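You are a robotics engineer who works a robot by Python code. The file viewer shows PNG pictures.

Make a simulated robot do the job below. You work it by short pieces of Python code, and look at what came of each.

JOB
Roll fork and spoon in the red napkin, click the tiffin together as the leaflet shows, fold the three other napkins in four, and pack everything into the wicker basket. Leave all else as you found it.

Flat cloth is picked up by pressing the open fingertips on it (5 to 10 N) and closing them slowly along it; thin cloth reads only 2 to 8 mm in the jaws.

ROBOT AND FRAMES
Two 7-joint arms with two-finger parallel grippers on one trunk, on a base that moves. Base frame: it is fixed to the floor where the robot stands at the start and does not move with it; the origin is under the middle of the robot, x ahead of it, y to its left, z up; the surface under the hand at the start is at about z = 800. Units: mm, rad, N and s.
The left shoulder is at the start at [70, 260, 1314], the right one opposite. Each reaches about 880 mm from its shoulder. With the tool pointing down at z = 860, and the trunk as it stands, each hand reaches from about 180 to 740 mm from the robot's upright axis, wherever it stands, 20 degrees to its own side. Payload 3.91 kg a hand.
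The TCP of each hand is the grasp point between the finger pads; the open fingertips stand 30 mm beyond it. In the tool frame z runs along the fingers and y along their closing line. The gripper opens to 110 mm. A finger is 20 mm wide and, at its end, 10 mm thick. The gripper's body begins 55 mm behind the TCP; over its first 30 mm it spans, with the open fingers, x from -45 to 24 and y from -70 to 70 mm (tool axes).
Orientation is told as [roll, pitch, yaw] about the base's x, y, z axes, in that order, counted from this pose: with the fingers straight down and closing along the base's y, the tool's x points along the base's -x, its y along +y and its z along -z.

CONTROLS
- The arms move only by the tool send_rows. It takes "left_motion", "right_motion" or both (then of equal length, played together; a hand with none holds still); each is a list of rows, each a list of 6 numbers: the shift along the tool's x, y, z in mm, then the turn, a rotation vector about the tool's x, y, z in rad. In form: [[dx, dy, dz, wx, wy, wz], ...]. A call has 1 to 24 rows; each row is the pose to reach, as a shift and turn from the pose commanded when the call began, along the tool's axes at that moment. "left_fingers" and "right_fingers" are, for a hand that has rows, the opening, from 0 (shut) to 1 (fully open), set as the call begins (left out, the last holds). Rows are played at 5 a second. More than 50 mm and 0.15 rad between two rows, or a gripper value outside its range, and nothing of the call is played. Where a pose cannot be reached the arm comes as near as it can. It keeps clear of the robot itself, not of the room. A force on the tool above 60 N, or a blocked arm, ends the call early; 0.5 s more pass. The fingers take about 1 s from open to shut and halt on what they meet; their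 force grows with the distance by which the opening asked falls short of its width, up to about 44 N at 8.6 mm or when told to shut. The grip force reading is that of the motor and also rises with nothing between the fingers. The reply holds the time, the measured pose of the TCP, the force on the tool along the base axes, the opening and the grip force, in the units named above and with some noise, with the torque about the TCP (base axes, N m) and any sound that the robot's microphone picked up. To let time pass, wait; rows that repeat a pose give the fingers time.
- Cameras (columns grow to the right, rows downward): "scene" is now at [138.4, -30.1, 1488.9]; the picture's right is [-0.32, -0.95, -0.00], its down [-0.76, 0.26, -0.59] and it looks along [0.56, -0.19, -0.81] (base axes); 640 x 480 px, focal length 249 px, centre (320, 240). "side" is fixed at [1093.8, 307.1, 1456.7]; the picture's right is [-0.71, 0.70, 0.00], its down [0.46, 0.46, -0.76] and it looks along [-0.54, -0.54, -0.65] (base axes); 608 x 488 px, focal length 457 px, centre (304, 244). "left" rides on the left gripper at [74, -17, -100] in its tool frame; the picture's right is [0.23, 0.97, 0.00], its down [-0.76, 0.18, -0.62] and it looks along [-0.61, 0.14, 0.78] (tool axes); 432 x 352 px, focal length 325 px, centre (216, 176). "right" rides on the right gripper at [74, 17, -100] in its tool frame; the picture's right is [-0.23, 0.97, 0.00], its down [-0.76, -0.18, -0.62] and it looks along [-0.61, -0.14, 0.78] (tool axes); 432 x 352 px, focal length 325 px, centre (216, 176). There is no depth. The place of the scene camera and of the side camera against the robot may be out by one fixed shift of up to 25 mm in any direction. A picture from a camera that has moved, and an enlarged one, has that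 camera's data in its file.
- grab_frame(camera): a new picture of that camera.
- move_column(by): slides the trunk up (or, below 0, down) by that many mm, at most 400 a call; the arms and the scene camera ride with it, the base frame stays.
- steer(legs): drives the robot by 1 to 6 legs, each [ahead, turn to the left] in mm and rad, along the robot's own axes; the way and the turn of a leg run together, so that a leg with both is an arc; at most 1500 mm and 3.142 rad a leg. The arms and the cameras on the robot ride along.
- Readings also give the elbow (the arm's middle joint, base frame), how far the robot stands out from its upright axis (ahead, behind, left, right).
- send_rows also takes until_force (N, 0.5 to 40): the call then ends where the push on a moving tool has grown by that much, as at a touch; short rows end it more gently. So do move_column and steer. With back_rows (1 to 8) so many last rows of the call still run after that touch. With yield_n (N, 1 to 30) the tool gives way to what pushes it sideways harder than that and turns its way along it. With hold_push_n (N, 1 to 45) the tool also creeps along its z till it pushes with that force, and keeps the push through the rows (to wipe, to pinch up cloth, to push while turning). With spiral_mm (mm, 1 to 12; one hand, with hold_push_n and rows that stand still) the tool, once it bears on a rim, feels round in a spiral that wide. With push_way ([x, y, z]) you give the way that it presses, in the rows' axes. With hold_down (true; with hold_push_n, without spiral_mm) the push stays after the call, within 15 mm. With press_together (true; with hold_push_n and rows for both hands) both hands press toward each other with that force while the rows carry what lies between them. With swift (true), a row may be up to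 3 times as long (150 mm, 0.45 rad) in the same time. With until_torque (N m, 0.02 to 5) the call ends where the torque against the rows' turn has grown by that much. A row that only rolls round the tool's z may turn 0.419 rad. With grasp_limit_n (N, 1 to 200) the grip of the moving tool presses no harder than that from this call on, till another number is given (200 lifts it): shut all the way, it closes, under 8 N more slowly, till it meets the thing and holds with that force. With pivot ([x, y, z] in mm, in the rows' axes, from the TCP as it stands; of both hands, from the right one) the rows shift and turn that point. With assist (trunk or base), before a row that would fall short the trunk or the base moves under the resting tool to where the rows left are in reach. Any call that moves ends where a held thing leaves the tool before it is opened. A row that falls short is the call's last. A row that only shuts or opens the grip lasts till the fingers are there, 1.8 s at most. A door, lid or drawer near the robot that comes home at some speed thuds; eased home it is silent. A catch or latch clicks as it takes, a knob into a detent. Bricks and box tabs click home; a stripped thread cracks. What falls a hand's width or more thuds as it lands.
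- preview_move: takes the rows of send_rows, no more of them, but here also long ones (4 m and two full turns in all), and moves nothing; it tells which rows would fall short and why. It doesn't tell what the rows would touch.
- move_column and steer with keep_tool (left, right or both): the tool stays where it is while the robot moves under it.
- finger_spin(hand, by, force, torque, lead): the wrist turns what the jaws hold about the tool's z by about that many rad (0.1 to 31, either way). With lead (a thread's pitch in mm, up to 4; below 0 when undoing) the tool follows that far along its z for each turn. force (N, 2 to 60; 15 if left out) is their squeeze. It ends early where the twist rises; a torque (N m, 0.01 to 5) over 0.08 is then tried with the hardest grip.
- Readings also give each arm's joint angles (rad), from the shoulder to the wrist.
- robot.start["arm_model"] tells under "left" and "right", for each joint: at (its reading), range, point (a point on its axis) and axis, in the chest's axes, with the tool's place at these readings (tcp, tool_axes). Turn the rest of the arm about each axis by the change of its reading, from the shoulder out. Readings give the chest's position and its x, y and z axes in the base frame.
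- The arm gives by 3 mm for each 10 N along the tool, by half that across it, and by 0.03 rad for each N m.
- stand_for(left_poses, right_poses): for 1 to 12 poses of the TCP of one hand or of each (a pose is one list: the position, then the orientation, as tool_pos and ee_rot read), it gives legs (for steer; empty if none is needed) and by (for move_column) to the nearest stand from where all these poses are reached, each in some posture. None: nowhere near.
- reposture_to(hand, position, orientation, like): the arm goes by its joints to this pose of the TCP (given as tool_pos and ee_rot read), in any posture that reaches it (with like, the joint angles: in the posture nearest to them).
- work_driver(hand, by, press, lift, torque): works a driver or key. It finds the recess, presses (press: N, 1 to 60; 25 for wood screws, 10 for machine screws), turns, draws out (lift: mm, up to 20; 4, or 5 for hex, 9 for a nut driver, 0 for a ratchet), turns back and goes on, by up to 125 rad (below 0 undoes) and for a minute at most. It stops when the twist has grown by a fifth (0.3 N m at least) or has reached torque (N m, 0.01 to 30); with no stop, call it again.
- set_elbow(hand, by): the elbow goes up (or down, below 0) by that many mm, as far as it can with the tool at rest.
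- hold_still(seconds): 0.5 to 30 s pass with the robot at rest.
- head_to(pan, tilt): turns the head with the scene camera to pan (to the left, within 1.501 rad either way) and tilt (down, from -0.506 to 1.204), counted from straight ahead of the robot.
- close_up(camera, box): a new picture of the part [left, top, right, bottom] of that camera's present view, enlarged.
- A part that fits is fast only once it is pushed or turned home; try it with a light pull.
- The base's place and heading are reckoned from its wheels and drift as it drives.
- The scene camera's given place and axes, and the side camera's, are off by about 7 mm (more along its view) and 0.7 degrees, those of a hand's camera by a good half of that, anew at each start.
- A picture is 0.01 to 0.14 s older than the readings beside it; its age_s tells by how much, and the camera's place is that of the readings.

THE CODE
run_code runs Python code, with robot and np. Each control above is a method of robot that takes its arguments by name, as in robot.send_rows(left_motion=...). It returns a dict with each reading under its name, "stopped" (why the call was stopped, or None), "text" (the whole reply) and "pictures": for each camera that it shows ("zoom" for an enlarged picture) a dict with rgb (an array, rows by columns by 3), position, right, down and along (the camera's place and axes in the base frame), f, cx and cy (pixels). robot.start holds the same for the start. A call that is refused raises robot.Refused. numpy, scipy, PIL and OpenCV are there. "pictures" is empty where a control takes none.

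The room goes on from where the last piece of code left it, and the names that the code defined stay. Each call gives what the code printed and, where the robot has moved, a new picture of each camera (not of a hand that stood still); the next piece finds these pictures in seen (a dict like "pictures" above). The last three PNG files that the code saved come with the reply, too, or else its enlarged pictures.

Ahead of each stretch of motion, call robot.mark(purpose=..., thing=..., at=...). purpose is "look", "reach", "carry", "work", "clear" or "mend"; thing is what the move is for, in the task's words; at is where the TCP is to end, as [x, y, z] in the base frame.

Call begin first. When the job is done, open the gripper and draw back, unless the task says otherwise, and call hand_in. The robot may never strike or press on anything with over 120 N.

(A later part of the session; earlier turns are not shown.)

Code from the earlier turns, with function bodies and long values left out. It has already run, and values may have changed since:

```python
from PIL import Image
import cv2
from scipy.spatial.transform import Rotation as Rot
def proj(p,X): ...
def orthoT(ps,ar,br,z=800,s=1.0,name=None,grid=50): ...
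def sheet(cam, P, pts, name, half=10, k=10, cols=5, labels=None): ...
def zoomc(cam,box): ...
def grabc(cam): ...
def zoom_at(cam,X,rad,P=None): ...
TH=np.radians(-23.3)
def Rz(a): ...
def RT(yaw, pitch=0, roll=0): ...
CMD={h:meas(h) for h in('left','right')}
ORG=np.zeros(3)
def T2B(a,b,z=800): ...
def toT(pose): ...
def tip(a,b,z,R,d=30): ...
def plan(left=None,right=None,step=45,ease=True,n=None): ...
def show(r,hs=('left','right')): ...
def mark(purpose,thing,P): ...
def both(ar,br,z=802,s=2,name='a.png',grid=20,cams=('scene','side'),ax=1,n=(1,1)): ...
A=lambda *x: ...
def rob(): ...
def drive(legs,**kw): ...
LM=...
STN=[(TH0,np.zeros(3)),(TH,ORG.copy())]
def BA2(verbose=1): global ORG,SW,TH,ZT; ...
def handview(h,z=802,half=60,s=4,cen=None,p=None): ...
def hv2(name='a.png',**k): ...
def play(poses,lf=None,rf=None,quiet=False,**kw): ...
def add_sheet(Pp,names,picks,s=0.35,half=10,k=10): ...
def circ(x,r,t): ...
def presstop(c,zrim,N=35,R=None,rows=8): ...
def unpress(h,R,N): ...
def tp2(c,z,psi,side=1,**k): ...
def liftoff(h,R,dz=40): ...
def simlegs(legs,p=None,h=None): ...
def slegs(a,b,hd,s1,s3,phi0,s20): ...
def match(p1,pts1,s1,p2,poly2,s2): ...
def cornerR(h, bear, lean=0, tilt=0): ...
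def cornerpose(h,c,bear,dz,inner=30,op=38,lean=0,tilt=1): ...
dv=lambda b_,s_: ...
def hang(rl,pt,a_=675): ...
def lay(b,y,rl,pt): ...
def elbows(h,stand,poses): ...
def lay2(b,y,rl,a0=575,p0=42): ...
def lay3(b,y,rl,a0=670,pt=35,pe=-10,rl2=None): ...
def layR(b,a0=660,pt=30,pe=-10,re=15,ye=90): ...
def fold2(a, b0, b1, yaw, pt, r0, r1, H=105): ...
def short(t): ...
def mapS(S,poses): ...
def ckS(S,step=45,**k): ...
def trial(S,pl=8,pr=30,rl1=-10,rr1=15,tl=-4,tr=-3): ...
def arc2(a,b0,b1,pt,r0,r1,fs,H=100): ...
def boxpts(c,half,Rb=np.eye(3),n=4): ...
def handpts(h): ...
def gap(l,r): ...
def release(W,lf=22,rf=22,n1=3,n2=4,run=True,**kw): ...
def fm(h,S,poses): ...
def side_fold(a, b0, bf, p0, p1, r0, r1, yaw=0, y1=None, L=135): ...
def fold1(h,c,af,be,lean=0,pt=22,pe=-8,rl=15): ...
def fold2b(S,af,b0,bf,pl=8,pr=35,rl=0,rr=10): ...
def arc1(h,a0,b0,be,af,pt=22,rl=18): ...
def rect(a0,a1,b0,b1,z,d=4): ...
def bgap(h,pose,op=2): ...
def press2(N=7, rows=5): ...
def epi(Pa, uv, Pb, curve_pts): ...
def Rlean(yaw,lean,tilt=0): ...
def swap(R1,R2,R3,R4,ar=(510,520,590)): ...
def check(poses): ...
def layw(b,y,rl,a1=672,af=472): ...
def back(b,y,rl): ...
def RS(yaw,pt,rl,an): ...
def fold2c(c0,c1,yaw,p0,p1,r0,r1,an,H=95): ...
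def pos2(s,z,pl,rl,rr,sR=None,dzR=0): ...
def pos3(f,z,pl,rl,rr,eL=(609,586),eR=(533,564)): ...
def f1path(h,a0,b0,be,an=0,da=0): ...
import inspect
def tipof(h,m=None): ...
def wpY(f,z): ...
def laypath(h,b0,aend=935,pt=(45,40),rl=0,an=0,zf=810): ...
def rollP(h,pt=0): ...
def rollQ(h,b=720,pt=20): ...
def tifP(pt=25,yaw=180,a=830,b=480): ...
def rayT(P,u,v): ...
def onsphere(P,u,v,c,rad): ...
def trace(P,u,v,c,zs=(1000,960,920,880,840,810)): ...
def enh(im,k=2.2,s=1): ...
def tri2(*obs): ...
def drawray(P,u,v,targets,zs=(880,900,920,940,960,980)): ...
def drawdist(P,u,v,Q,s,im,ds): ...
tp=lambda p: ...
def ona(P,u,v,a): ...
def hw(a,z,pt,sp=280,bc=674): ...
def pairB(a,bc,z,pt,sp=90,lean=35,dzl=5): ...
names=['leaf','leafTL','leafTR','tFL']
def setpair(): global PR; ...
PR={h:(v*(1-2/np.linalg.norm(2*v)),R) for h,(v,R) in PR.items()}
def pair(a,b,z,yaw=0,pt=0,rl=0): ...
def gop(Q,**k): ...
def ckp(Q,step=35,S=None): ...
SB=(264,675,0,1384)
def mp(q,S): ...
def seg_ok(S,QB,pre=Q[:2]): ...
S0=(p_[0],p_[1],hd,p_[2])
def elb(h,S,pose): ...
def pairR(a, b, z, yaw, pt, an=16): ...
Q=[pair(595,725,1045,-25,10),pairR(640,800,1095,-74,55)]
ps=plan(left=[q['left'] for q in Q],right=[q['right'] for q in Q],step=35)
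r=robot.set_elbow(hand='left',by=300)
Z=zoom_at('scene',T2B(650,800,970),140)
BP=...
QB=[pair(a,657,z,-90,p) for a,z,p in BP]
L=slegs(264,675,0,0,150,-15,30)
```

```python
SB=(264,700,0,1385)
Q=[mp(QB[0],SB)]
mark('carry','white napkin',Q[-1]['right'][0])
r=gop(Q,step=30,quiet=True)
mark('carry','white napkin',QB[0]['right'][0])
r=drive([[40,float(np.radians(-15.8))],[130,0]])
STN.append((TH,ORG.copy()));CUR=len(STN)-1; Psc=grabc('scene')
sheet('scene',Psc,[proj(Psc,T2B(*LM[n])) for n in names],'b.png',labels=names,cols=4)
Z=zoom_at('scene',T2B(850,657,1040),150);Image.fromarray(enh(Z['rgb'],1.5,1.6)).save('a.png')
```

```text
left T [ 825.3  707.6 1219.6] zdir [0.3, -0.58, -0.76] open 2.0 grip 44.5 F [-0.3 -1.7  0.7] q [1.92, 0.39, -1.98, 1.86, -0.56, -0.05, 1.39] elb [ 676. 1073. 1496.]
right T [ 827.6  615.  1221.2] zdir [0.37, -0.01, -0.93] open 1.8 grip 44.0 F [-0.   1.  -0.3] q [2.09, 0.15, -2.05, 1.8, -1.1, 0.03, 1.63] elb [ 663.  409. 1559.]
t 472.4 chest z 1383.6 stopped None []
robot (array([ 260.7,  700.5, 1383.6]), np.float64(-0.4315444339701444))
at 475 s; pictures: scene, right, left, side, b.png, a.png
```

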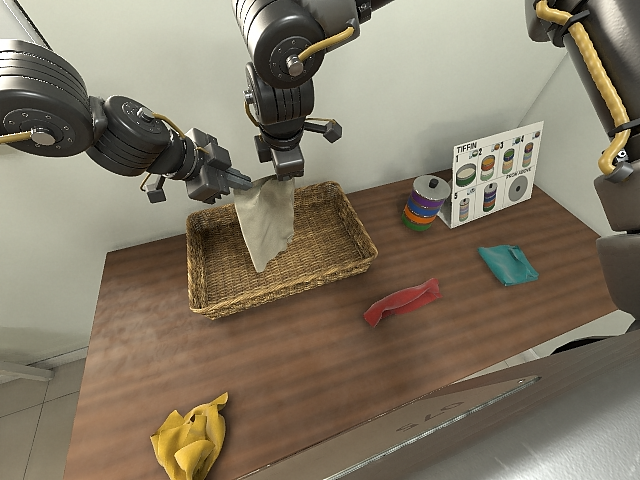

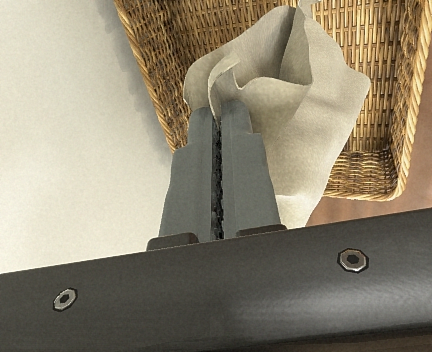

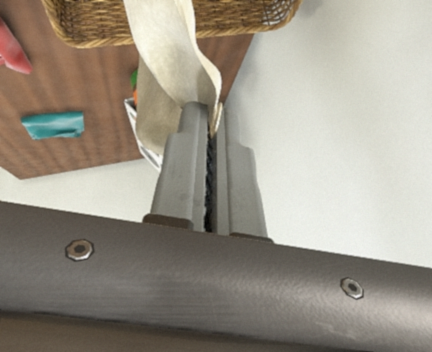

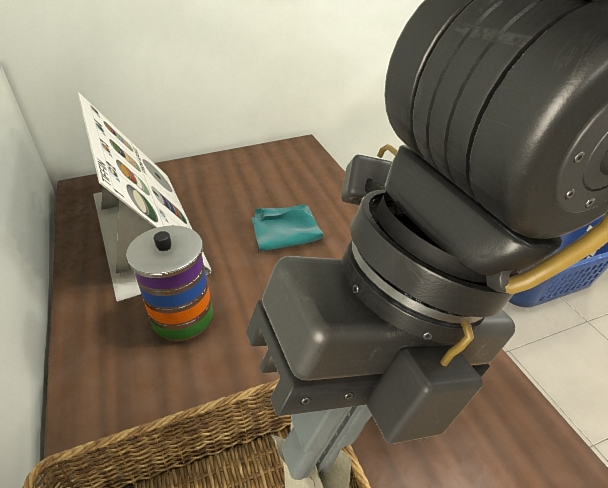

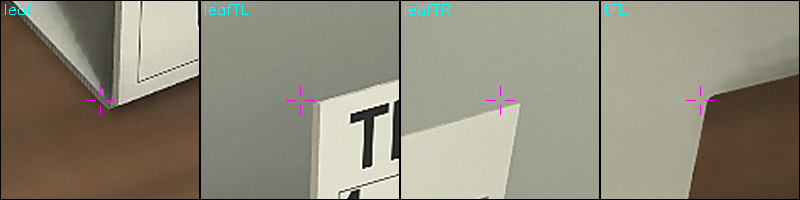

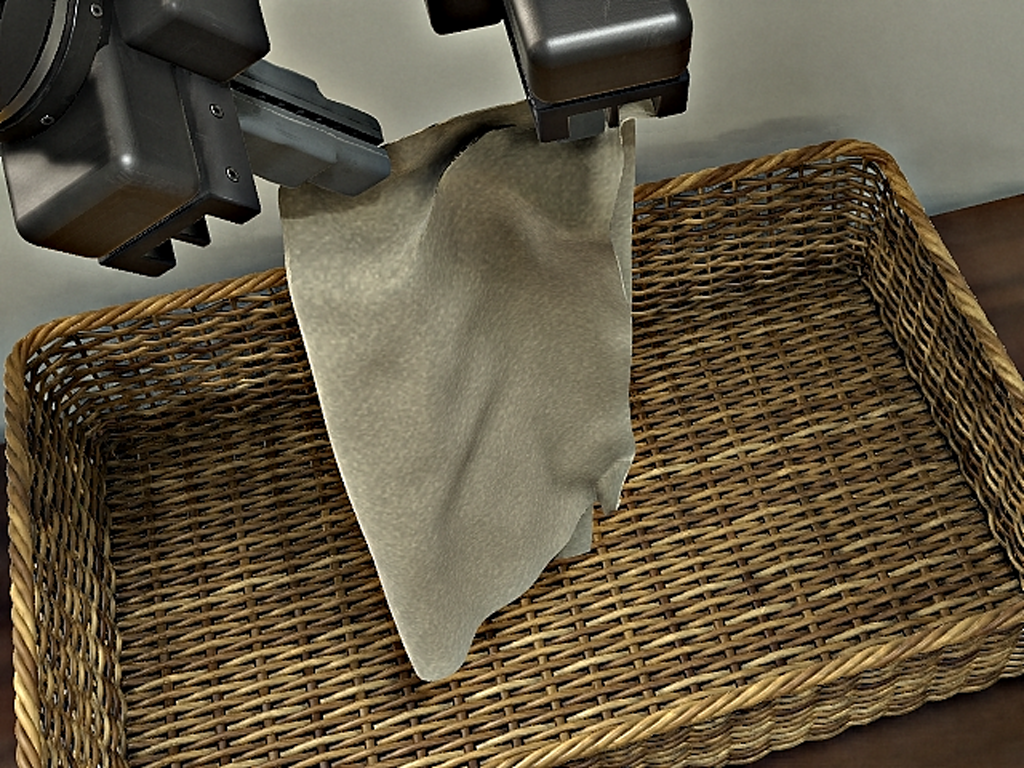

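```python
add_sheet(Psc,names,{'leaf':(112,106),'leafTL':(317,101),'leafTR':(520,103),'tFL':(709,96)});BA2(0)
print(np.degrees(TH),ORG,rob())
P1=zoom_at('scene',T2B(930,460,808),70);P2=zoomc('side',[60,420,280,488]);P3=zoomc('right',[150,0,432,200])
for Pa,Pb,ar,br,nm in [(P1,P2,(900,1020),(410,460),'side'),(P1,P3,(800,900),(430,520),'right')]:
    res=[]
    for z in range(796,826,2):
        ia=orthoT(Pa,ar,br,z,2,None,0).astype(np.float32).mean(2);ib=orthoT(Pb,ar,br,z,2,None,0).astype(np.float32).mean(2)
        m=(ia>0)&(ib>0);f=lambda x:(cv2.GaussianBlur(x,(0,0),1.5)-cv2.GaussianBlur(x,(0,0),8))
        me=cv2.erode(m.astype(np.uint8),np.ones((21,21)))>0
        if me.sum()<500: continue
        a_,b_=f(ia)[me],f(ib)[me];res.append((z,round(float(np.corrcoef(a_,b_)[0,1]),2)))
    print(nm,res)
print(setpair.__name__,tipof('left'),tipof('right'))
```

```text
-25.43934335596 [-40.4  15.7   0. ] (array([ 262.1,  701.7, 1383.6]), np.float64(-0.24938827970559702))
side []
right []
setpair [ 835.8  693.3 1196.8] [ 840.4  617.9 1193.3]
at 475 s; pictures: 1766_zoom.png, 1767_zoom.png, 1768_zoom.png
```

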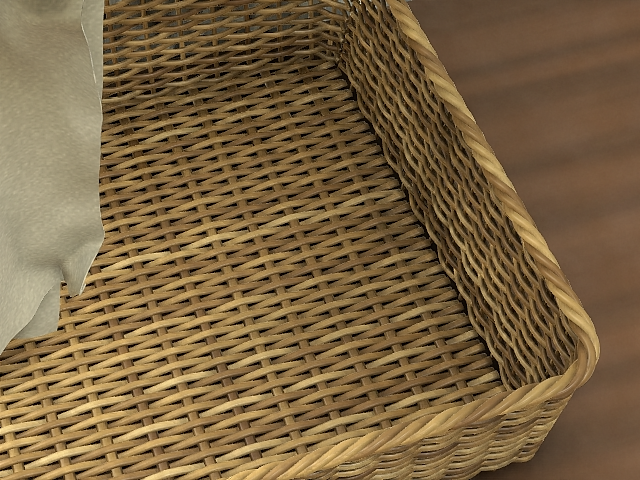

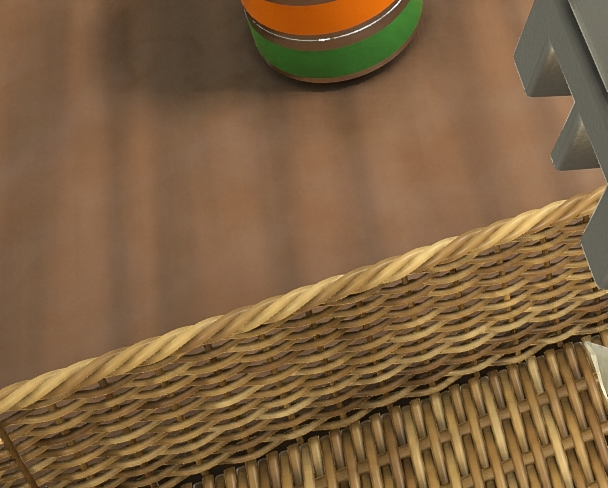

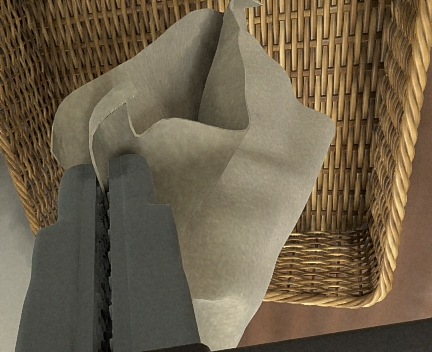

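```python
P1=zoom_at('scene',T2B(830,800,808),80);P3=zoomc('right',[300,0,432,150]);P4=zoomc('side',[150,440,290,488]);P5=zoom_at('scene',T2B(850,450,808),70)
def sweep(Pa,Pb,ar,br):
    res=[]
    for z in range(796,826,2):
        ia=orthoT(Pa,ar,br,z,2,None,0).astype(np.float32).mean(2);ib=orthoT(Pb,ar,br,z,2,None,0).astype(np.float32).mean(2)
        m=(ia>0)&(ib>0);f=lambda x:(cv2.GaussianBlur(x,(0,0),1.5)-cv2.GaussianBlur(x,(0,0),8))
        me=cv2.erode(m.astype(np.uint8),np.ones((15,15)))>0
        if me.sum()<300: continue
        res.append((z,round(float(np.corrcoef(f(ia)[me],f(ib)[me])[0,1]),2)))
    return res
print(sweep(P1,P3,(820,880),(720,880)));print(sweep(P5,P4,(820,940),(410,470)))
Image.fromarray(np.hstack([orthoT(P1,(760,900),(650,920),808,2,None,0),orthoT(P3,(760,900),(650,920),808,2,None,0)])).save('a.png')
```

```text
[(796, 0.08), (798, 0.12), (800, 0.11), (802, 0.03), (804, -0.02), (806, -0.04), (808, 0.0), (810, -0.01), (812, -0.01), (814, -0.06), (816, -0.04), (818, 0.03), (820, 0.12), (822, 0.07), (824, -0.01)]
[(796, -0.12), (798, -0.22), (800, -0.31), (802, -0.47), (804, -0.09), (806, 0.57), (808, 0.61), (810, 0.16), (812, -0.26), (814, -0.3), (816, -0.26), (818, -0.34), (820, -0.07), (822, 0.42), (824, 0.37)]
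at 475 s; pictures: a.png
```

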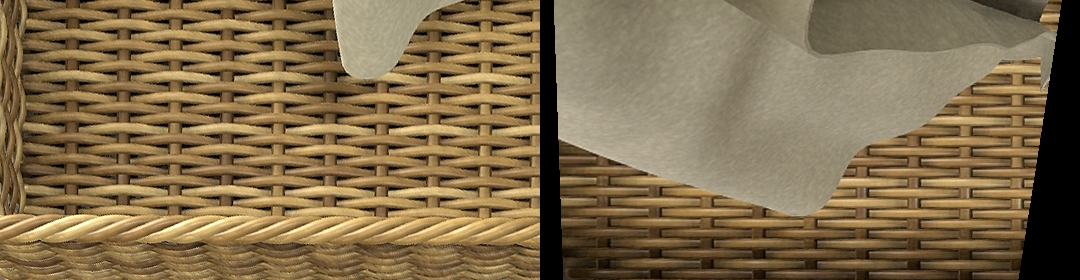

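```python
BP=[(842,1110,22),(878,1066,24),(950,1010,30),(1010,970,36),(1048,945,42)]
Q=[pair(a,652,z,-90,p) for a,z,p in BP];t=ckp(Q,25);print(t,[bgap(h,Q[-1][h]) for h in CMD])
if t=='OK':
    mark('carry','white napkin',Q[-1]['right'][0])
    r=gop(Q,step=25)
    both((800,1100),(520,800),810,2.6,'a.png',cams=('scene',))
```

```text
OK [58, 60]
left T [1027.6  706.   964.8] zdir [0.55, -0.57, -0.61] open 2.0 grip 43.9 F [ 0.5 -1.5  1.3] q [1.23, -0.02, -2.16, 0.53, -0.02, 0.22, 0.76] elb [ 682.  927. 1242.]
right T [1028.9  614.3  967.5] zdir [0.67, 0.0, -0.74] open 1.8 grip 43.8 F [-0.3  0.6 -0.2] q [1.35, -0.04, -2.15, 0.71, -0.56, -0.32, 0.87] elb [ 694.  482. 1285.]
t 479.0 chest z 1383.4 stopped None ["left joints allow a turn about the tool's z of: [4.014, -3.491]", "right joints allow a turn about the tool's z of: [4.712, -4.189]"]
at 479 s; pictures: scene, right, left, side, a.png
```

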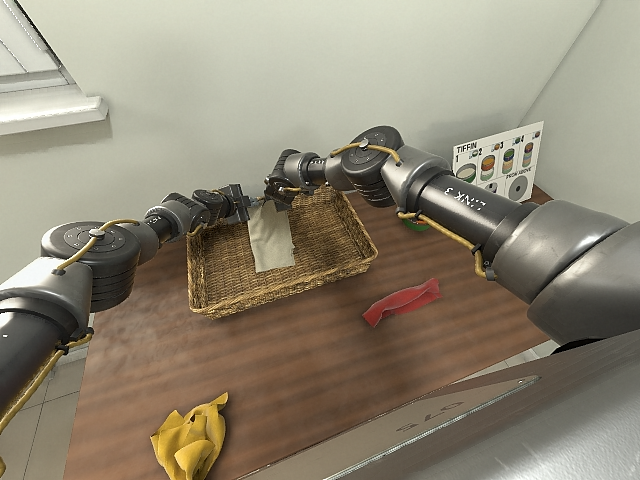

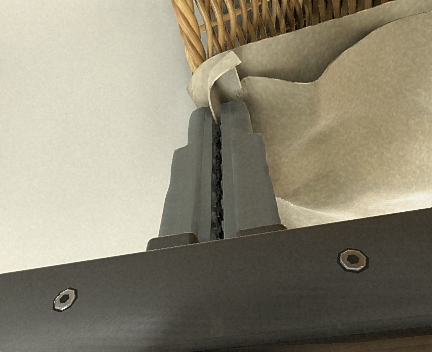

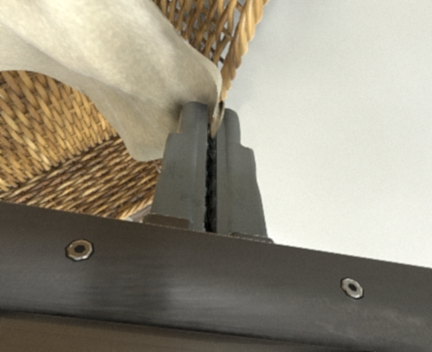

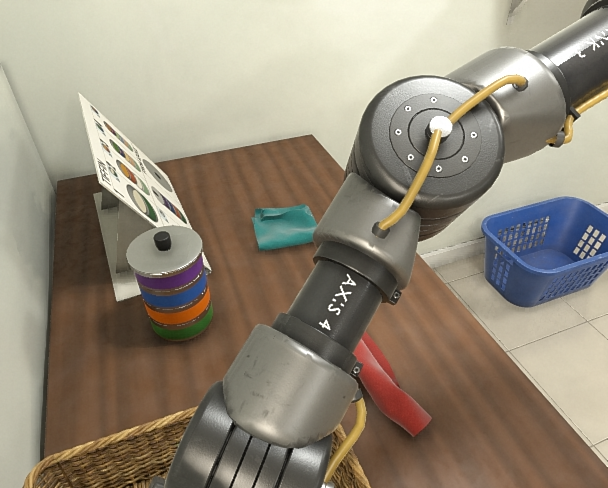

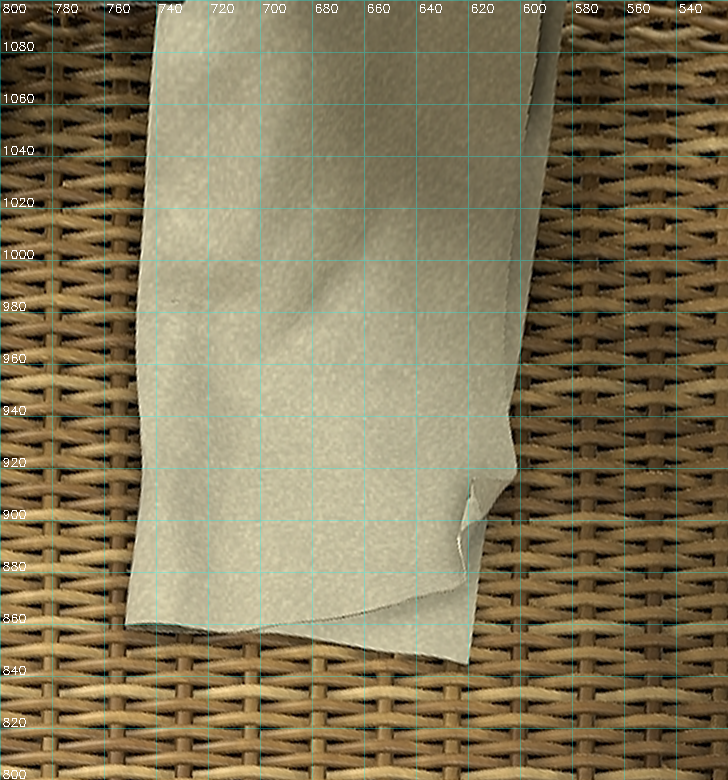

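```python
for a,z,p in [(1072,975,50),(1078,975,54),(1070,985,50),(1075,960,52)]:
    q=pair(a,654,z,-90,p);print(a,z,p,ckp([q],25),[bgap(h,q[h]) for h in CMD])
```

```text
1072 975 50 OK [63, 66]
1078 975 54 OK [59, 62]
1070 985 50 OK [73, 75]
1075 960 52 OK [49, 51]
at 479 s; pictures: scene, side
```

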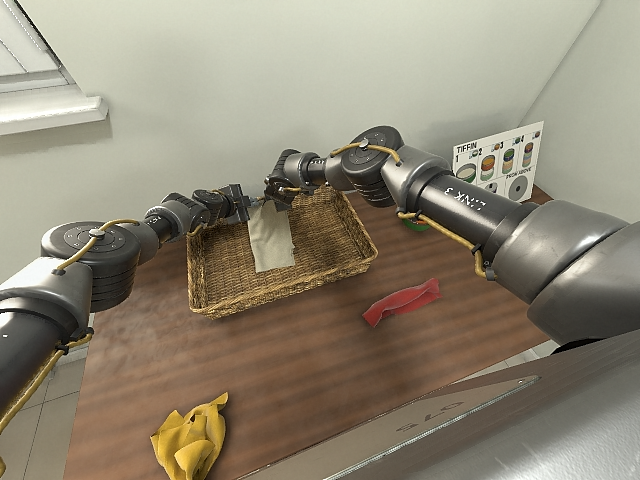

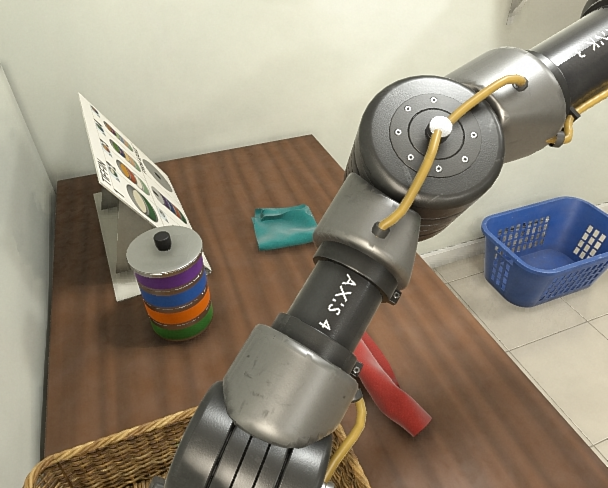

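```python
Q=[pair(1076,654,968,-90,52),pair(1068,654,940,-90,49),pair(1035,655,912,-90,42),pair(1000,657,890,-90,36)]
t=ckp(Q,22);print(t,[[bgap(h,q[h]) for h in CMD] for q in Q])
if t=='OK':
    mark('work','white napkin',Q[-1]['right'][0])
    r=gop(Q,step=22)
    both((800,1100),(520,800),810,2.6,'a.png',cams=('scene',))
    hv2('b.png',z=810) if 'z' in inspect.signature(handview).parameters else hv2('b.png')
```

```text
l:5 the arm is stretched 20.0 [[55, 57], [41, 42], [53, 52], [61, 82]]
at 479 s; pictures: scene, side
```

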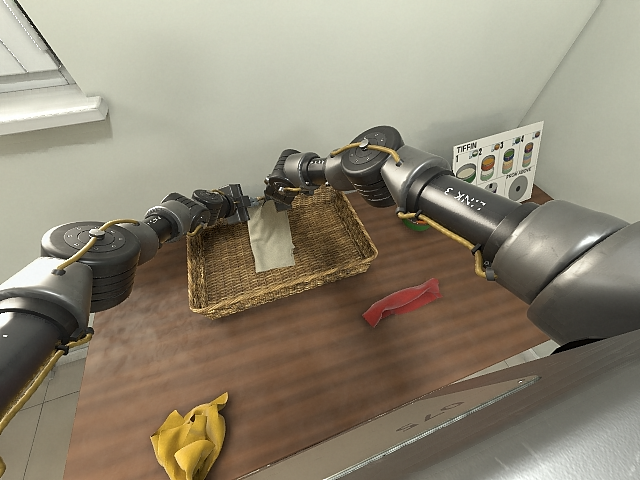

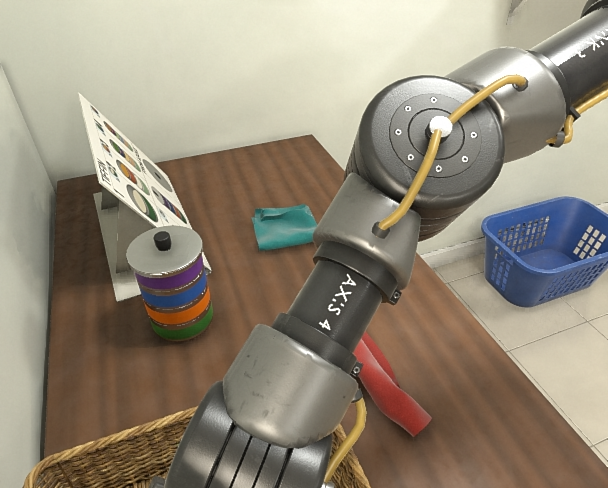

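```python
Q=[pair(1076,654,972,-90,53),pair(1056,654,942,-90,50),pair(1028,655,914,-90,44),pair(995,657,890,-90,37)]
t=ckp(Q,22);print(t,[[bgap(h,q[h]) for h in CMD] for q in Q])
if t=='OK':
    mark('work','white napkin',Q[-1]['right'][0])
    r=gop(Q,step=22)
    both((800,1100),(520,800),810,2.6,'a.png',cams=('scene',))
```

```text
OK [[58, 60], [51, 53], [60, 60], [61, 87]]
left T [977.8 712.4 910. ] zdir [0.49, -0.57, -0.65] open 2.0 grip 44.0 F [ 0.2 -1.   1.2] q [1.18, 0.06, -2.12, 0.7, -0.03, 0.13, 0.72] elb [ 676.  955. 1223.]
right T [979.6 619.9 913.4] zdir [0.6, 0.0, -0.8] open 1.8 grip 44.2 F [-0.1  0.7 -0.4] q [1.26, -0.0, -2.04, 0.8, -0.6, -0.42, 0.83] elb [ 685.  469. 1254.]
t 481.3 chest z 1383.0 stopped None ["left joints allow a turn about the tool's z of: [4.014, -4.538]", "right joints allow a turn about the tool's z of: [4.538, -4.189]"]
at 481 s; pictures: scene, right, left, side, a.png
```

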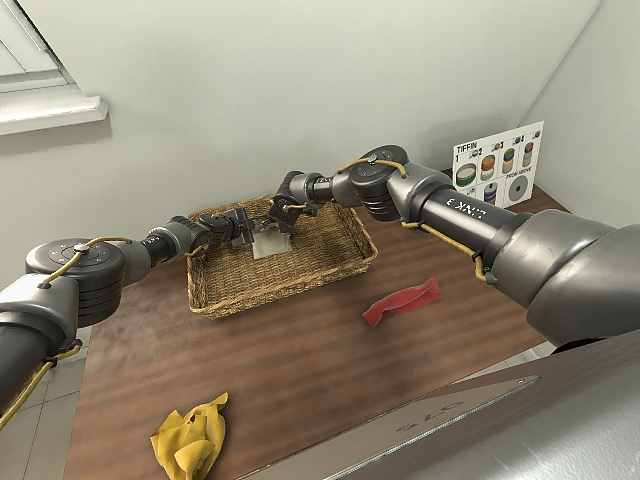

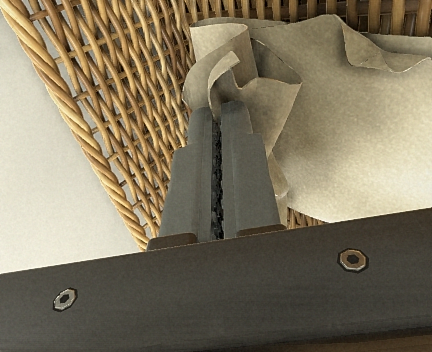

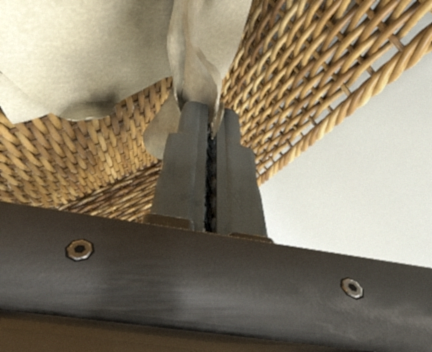

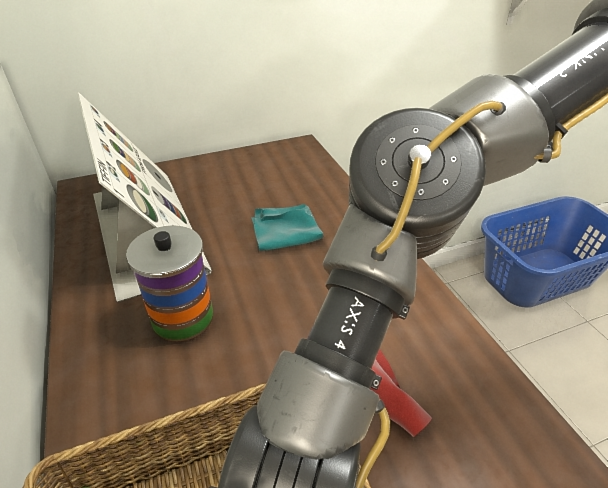

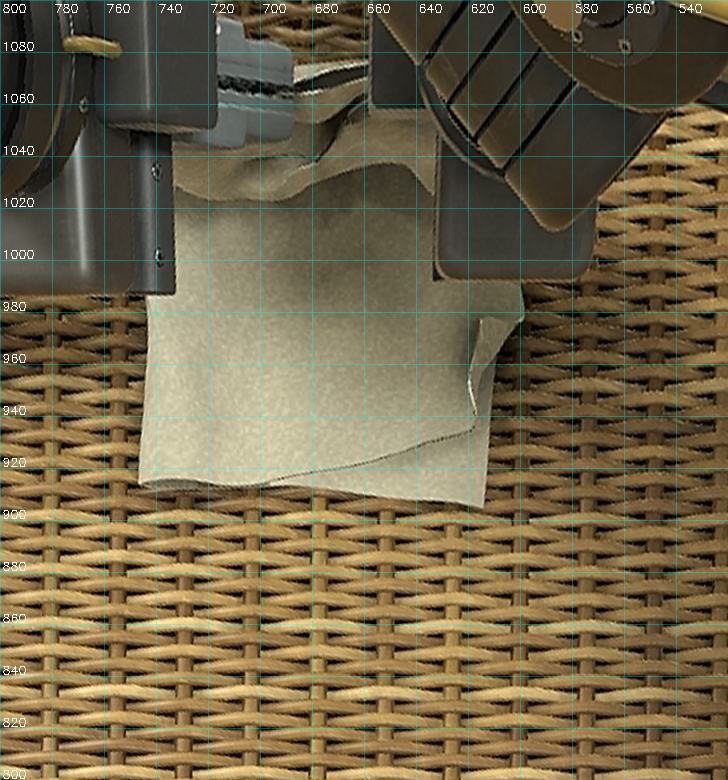

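```python
Q=[pair(958,668,860,-91,28),pair(932,675,826,-93,18)]
t=ckp(Q,22);print(t,[[bgap(h,q[h]) for h in CMD] for q in Q])
if t=='OK':
    mark('work','white napkin',Q[-1]['right'][0])
    r=gop(Q,step=22)
    both((800,1100),(520,800),812,2.6,'a.png',cams=('scene',))
    z1=grabc('left');z2=grabc('right')
    Image.fromarray(np.hstack([enh(z['rgb'],1.5,1.5) for z in(z1,z2)])).save('b.png')
```

```text
OK [[44, 101], [32, 85]]
left T [925.7 730.5 851.9] zdir [0.23, -0.57, -0.79] open 2.0 grip 44.0 F [-0.3 -1.4  1.2] q [1.11, -0.01, -2.14, 0.49, -0.23, 0.46, 0.79] elb [ 663.  931. 1199.]
right T [923.  637.8 852.5] zdir [0.31, 0.0, -0.95] open 1.8 grip 44.2 F [-0.3  0.8  0.4] q [1.13, -0.2, -1.98, 0.34, -0.8, -0.07, 0.72] elb [ 655.  544. 1216.]
t 483.6 chest z 1383.2 stopped None ["left joints allow a turn about the tool's z of: [4.189, -2.618]", "right joints allow a turn about the tool's z of: [2.793, -4.189]"]
at 484 s; pictures: scene, right, left, side, a.png, b.png
```

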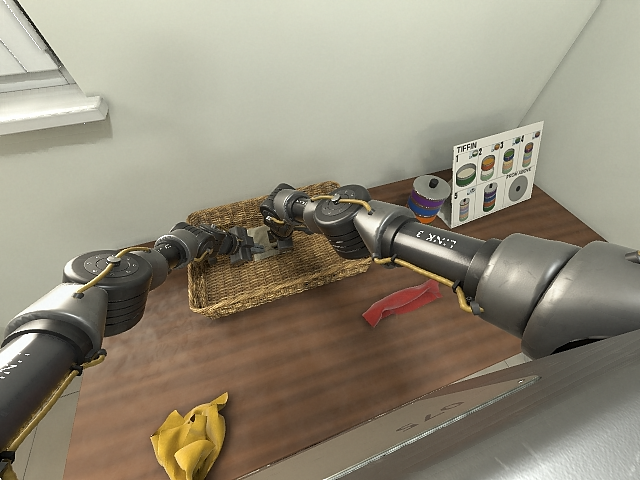

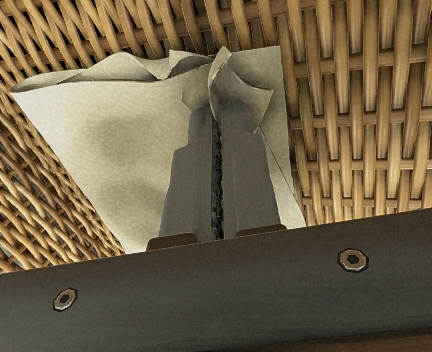

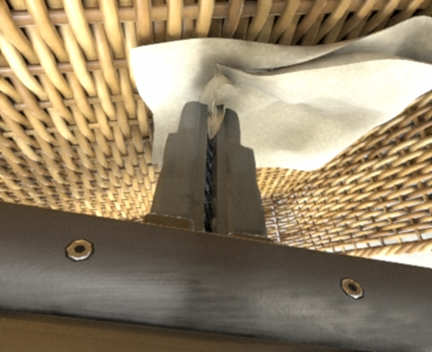

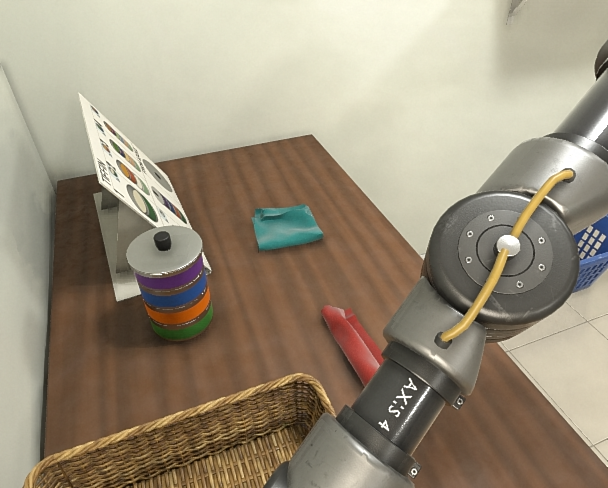

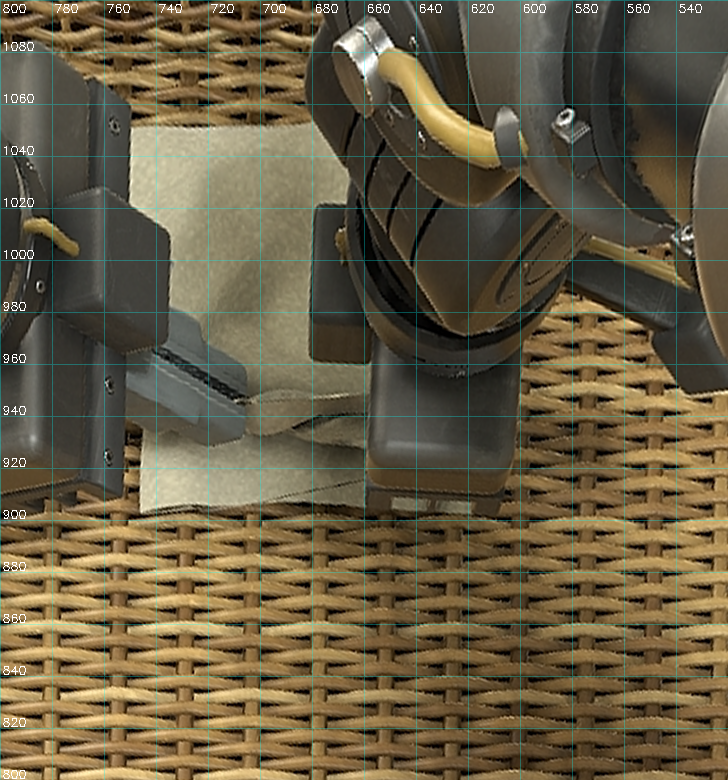

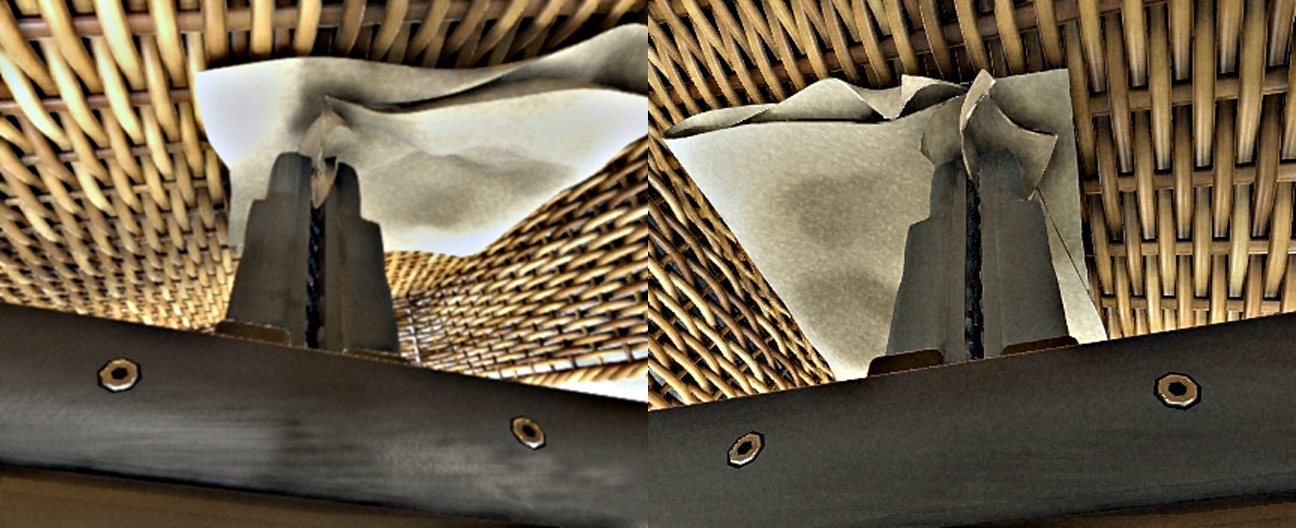

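```python
Q=[pair(919,675,827,-93,17),pair(893,675,829,-93,14),pair(880,675,875,-93,12)]
print([[bgap(h,q[h],22) for h in CMD] for q in Q])
mark('clear','white napkin',Q[-1]['right'][0])
r=release({h:[q[h] for q in Q] for h in CMD})
both((800,1100),(520,800),812,2.6,'a.png',cams=('scene',))
z1=grabc('left');z2=grabc('right')
Image.fromarray(np.hstack([enh(z['rgb'],1.5,1.5) for z in(z1,z2)])).save('b.png')
```

```text
[[32, 75], [33, 57], [46, 62]]
OK [44.0, 43.8, 43.5, 43.5, 43.5, 43.5, 43.5]
left T [875.6 729.1 901.1] zdir [0.14, -0.57, -0.81] open 22.0 grip 0.0 F [-0.8 -0.7  0.5] q [1.27, 0.19, -2.09, 1.04, -0.34, 0.23, 0.91] elb [ 688. 1004. 1258.]
right T [873.9 637.3 902. ] zdir [0.21, -0.0, -0.98] open 21.8 grip 0.0 F [-0.3  0.4 -0.2] q [1.2, 0.02, -1.67, 0.88, -1.1, -0.38, 0.85] elb [ 681.  463. 1241.]
t 485.4 chest z 1382.9 stopped None ["left joints allow a turn about the tool's z of: [4.189, -4.014]", "right joints allow a turn about the tool's z of: [4.538, -4.363]"]
at 485 s; pictures: scene, right, left, side, a.png, b.png
```

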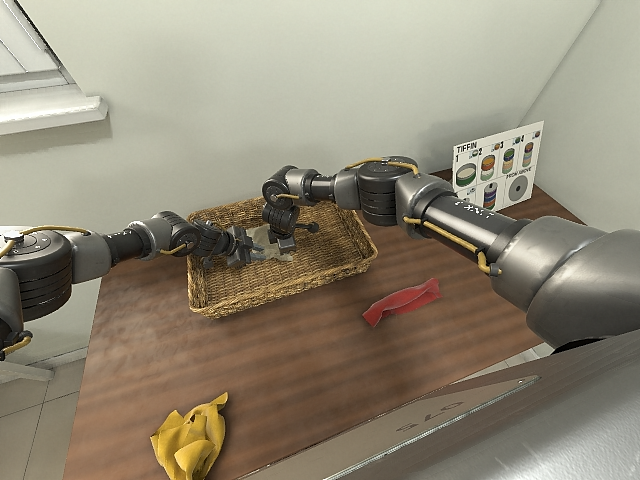

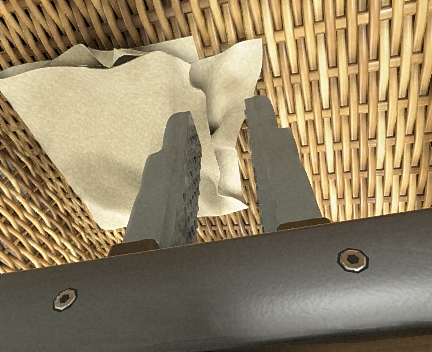

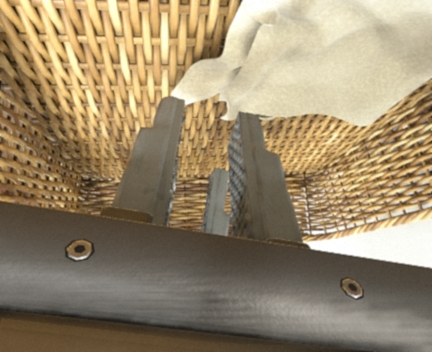

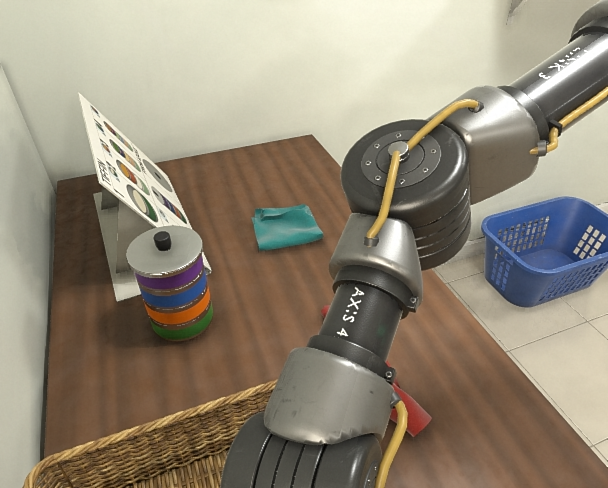

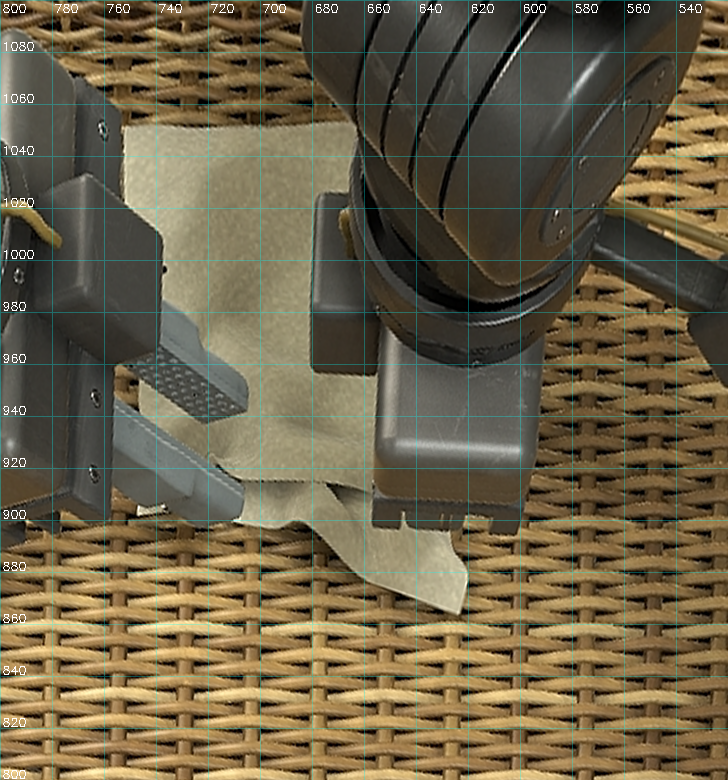

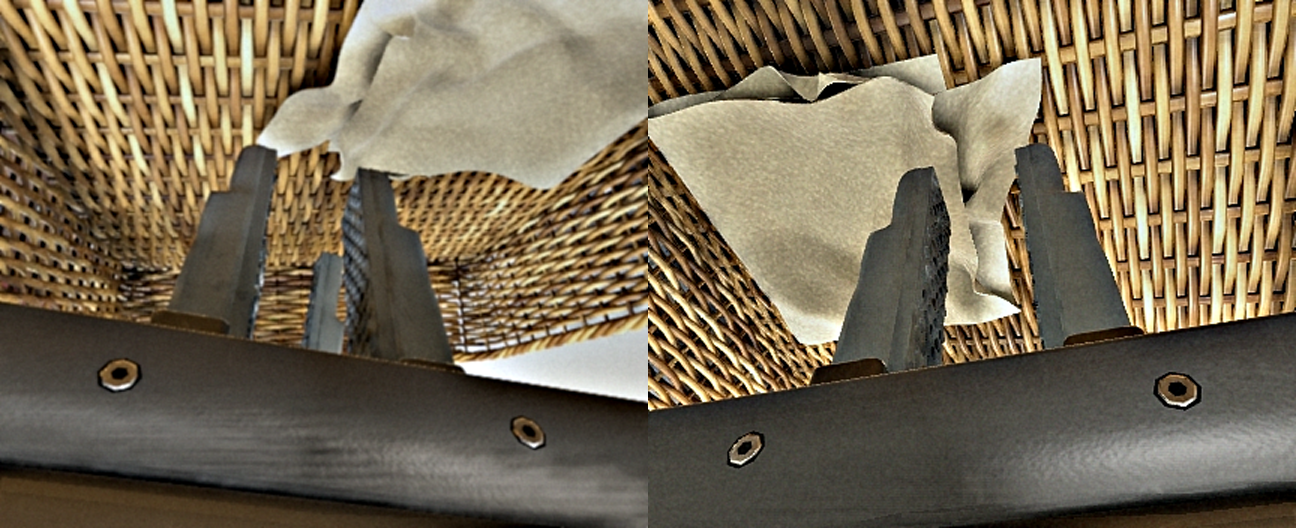

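```python
wl=[tip(860,745,945,RS(-90,10,-28,0)),tip(790,880,985,RT(-90,5,-8))]
wr=[tip(865,615,945,RT(88,10,0)),tip(790,470,985,RT(90,5,0))]
ps=plan(left=wl,right=wr,step=40);t=short(check(ps));print(t,[(bgap('left',toT(l),22),bgap('right',toT(r_),22)) for l,r_ in zip(ps['left'],ps['right'])])
if t=='OK':
    mark('clear','white napkin',wl[-1][0])
    r=play(ps,lf=36,rf=50)
    both((820,1100),(540,820),814,3.0,'a.png',cams=('scene',))
    Z=zoom_at('scene',T2B(470,965,815),100);Image.fromarray(enh(Z['rgb'],1.8,2)).save('b.png')
```

```text
OK [(58, 75), (79, 100), (98, 104), (94, 99), (89, 93), (85, 88), (80, 82), (78, 79)]
left T [ 787.6  883.6 1014.7] zdir [0.09, -0.14, -0.99] open 36.0 grip 0.0 F [-0.3 -0.1 -0.2] q [1.67, 0.46, -2.16, 1.77, -0.86, -0.06, 1.29] elb [ 684. 1103. 1401.]
right T [ 787.1  470.2 1014.8] zdir [0.09, 0.0, -1.0] open 49.8 grip 0.0 F [-0.4  0.6  0. ] q [1.51, 0.54, -1.84, 1.72, -1.24, -0.18, 1.16] elb [ 667.  270. 1352.]
t 488.0 chest z 1381.7 stopped None ["left joints allow a turn about the tool's z of: [4.363, -1.745]", "right joints allow a turn about the tool's z of: [1.92, -4.363]"]
at 488 s; pictures: scene, right, left, side, a.png, b.png
```

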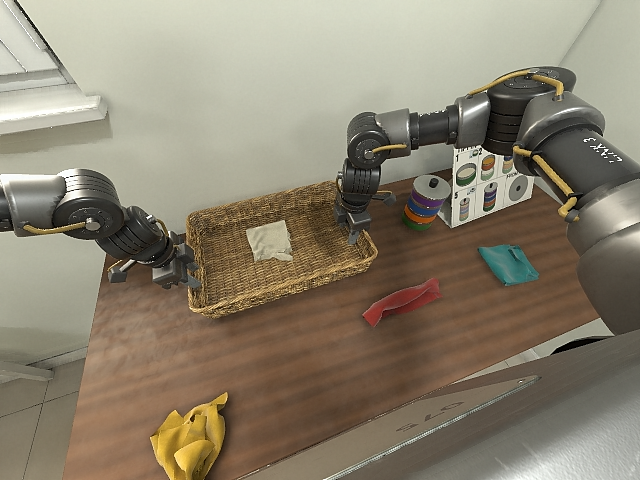

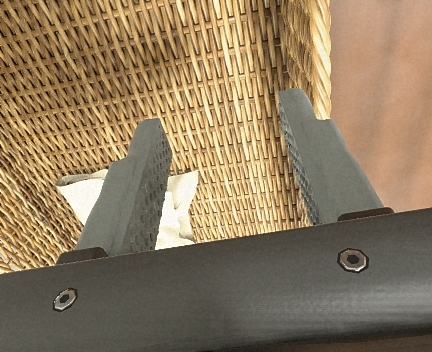

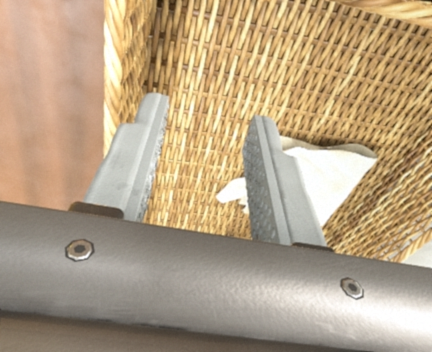

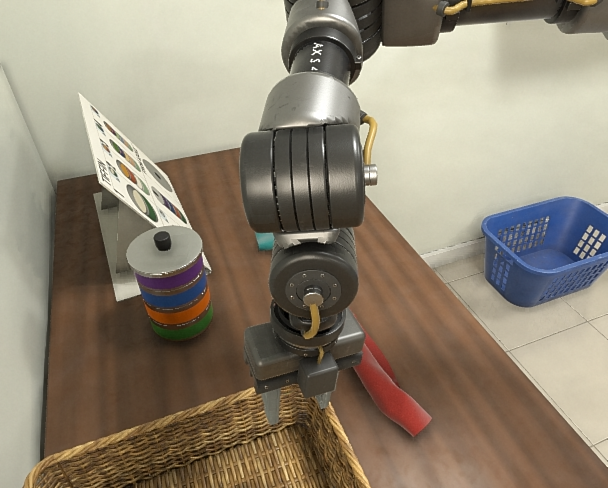

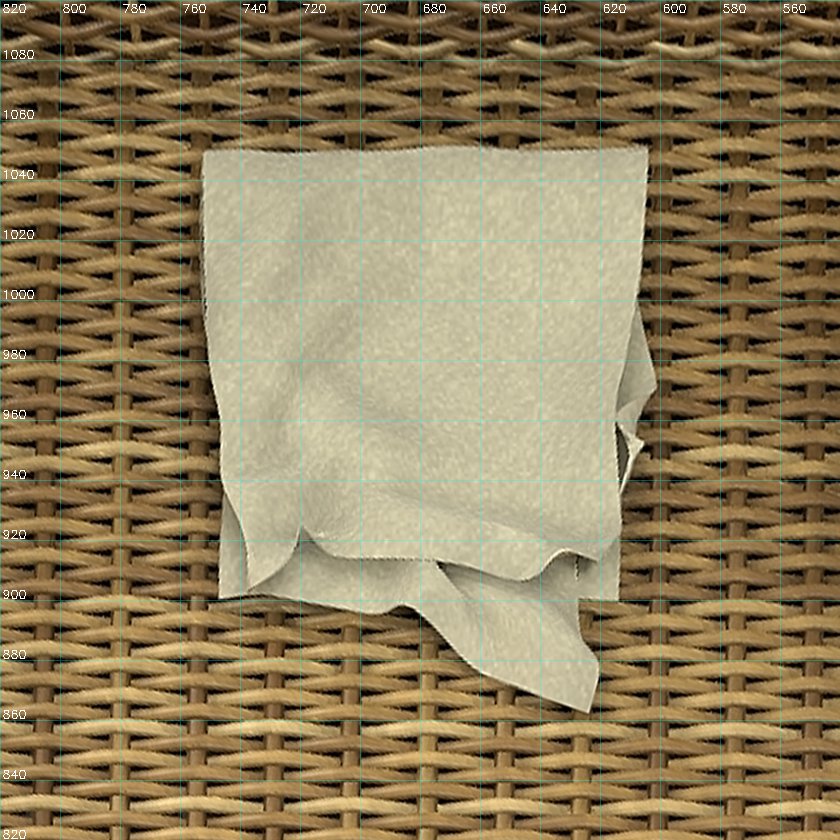

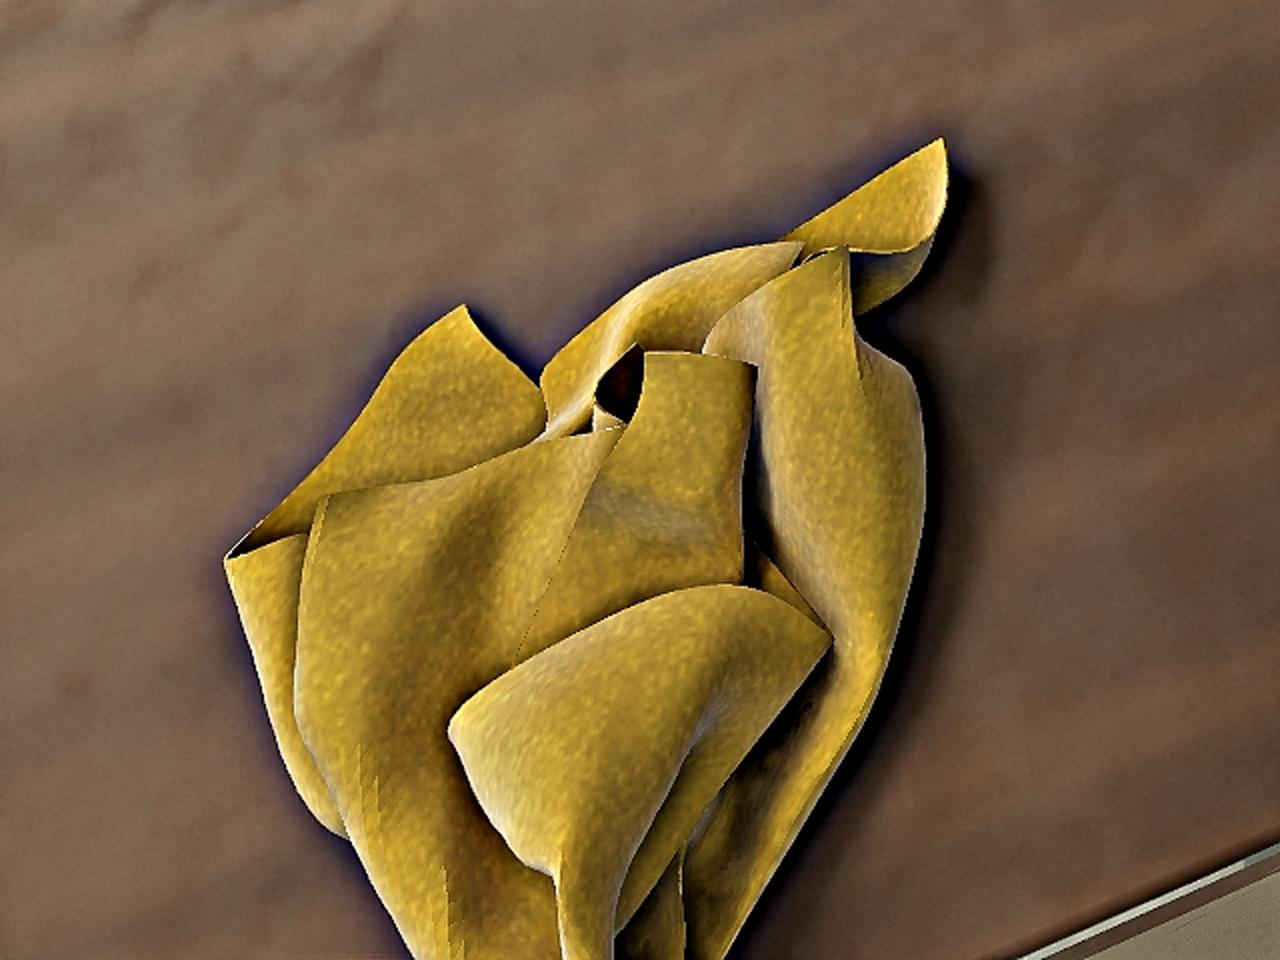

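```python
mark('mend','yellow napkin',(618,884,1015))
r=drive([[-172,0]])
STN.append((TH,ORG.copy()));CUR=len(STN)-1; Psc=grabc('scene')
sheet('scene',Psc,[proj(Psc,T2B(*LM[n])) for n in names],'b.png',labels=names,cols=4)
both((440,620),(860,1100),803,3.5,'a.png',cams=('scene',))
```

```text
left T [ 624.4  884.8 1014.8] zdir [0.09, -0.14, -0.99] open 36.0 grip 0.2 F [-0.5  0.3  0. ] q [1.67, 0.46, -2.16, 1.77, -0.86, -0.06, 1.29] elb [ 521. 1104. 1401.]
right T [ 624.3  471.7 1014.9] zdir [0.09, 0.0, -1.0] open 49.8 grip 0.1 F [-0.3  0.5 -0.2] q [1.51, 0.54, -1.84, 1.72, -1.24, -0.18, 1.16] elb [ 505.  271. 1352.]
t 490.1 chest z 1381.7 stopped None []
robot (array([  97.9,  702.6, 1381.7]), np.float64(-0.20579470827906127))
at 490 s; pictures: scene, right, left, side, b.png, a.png
```

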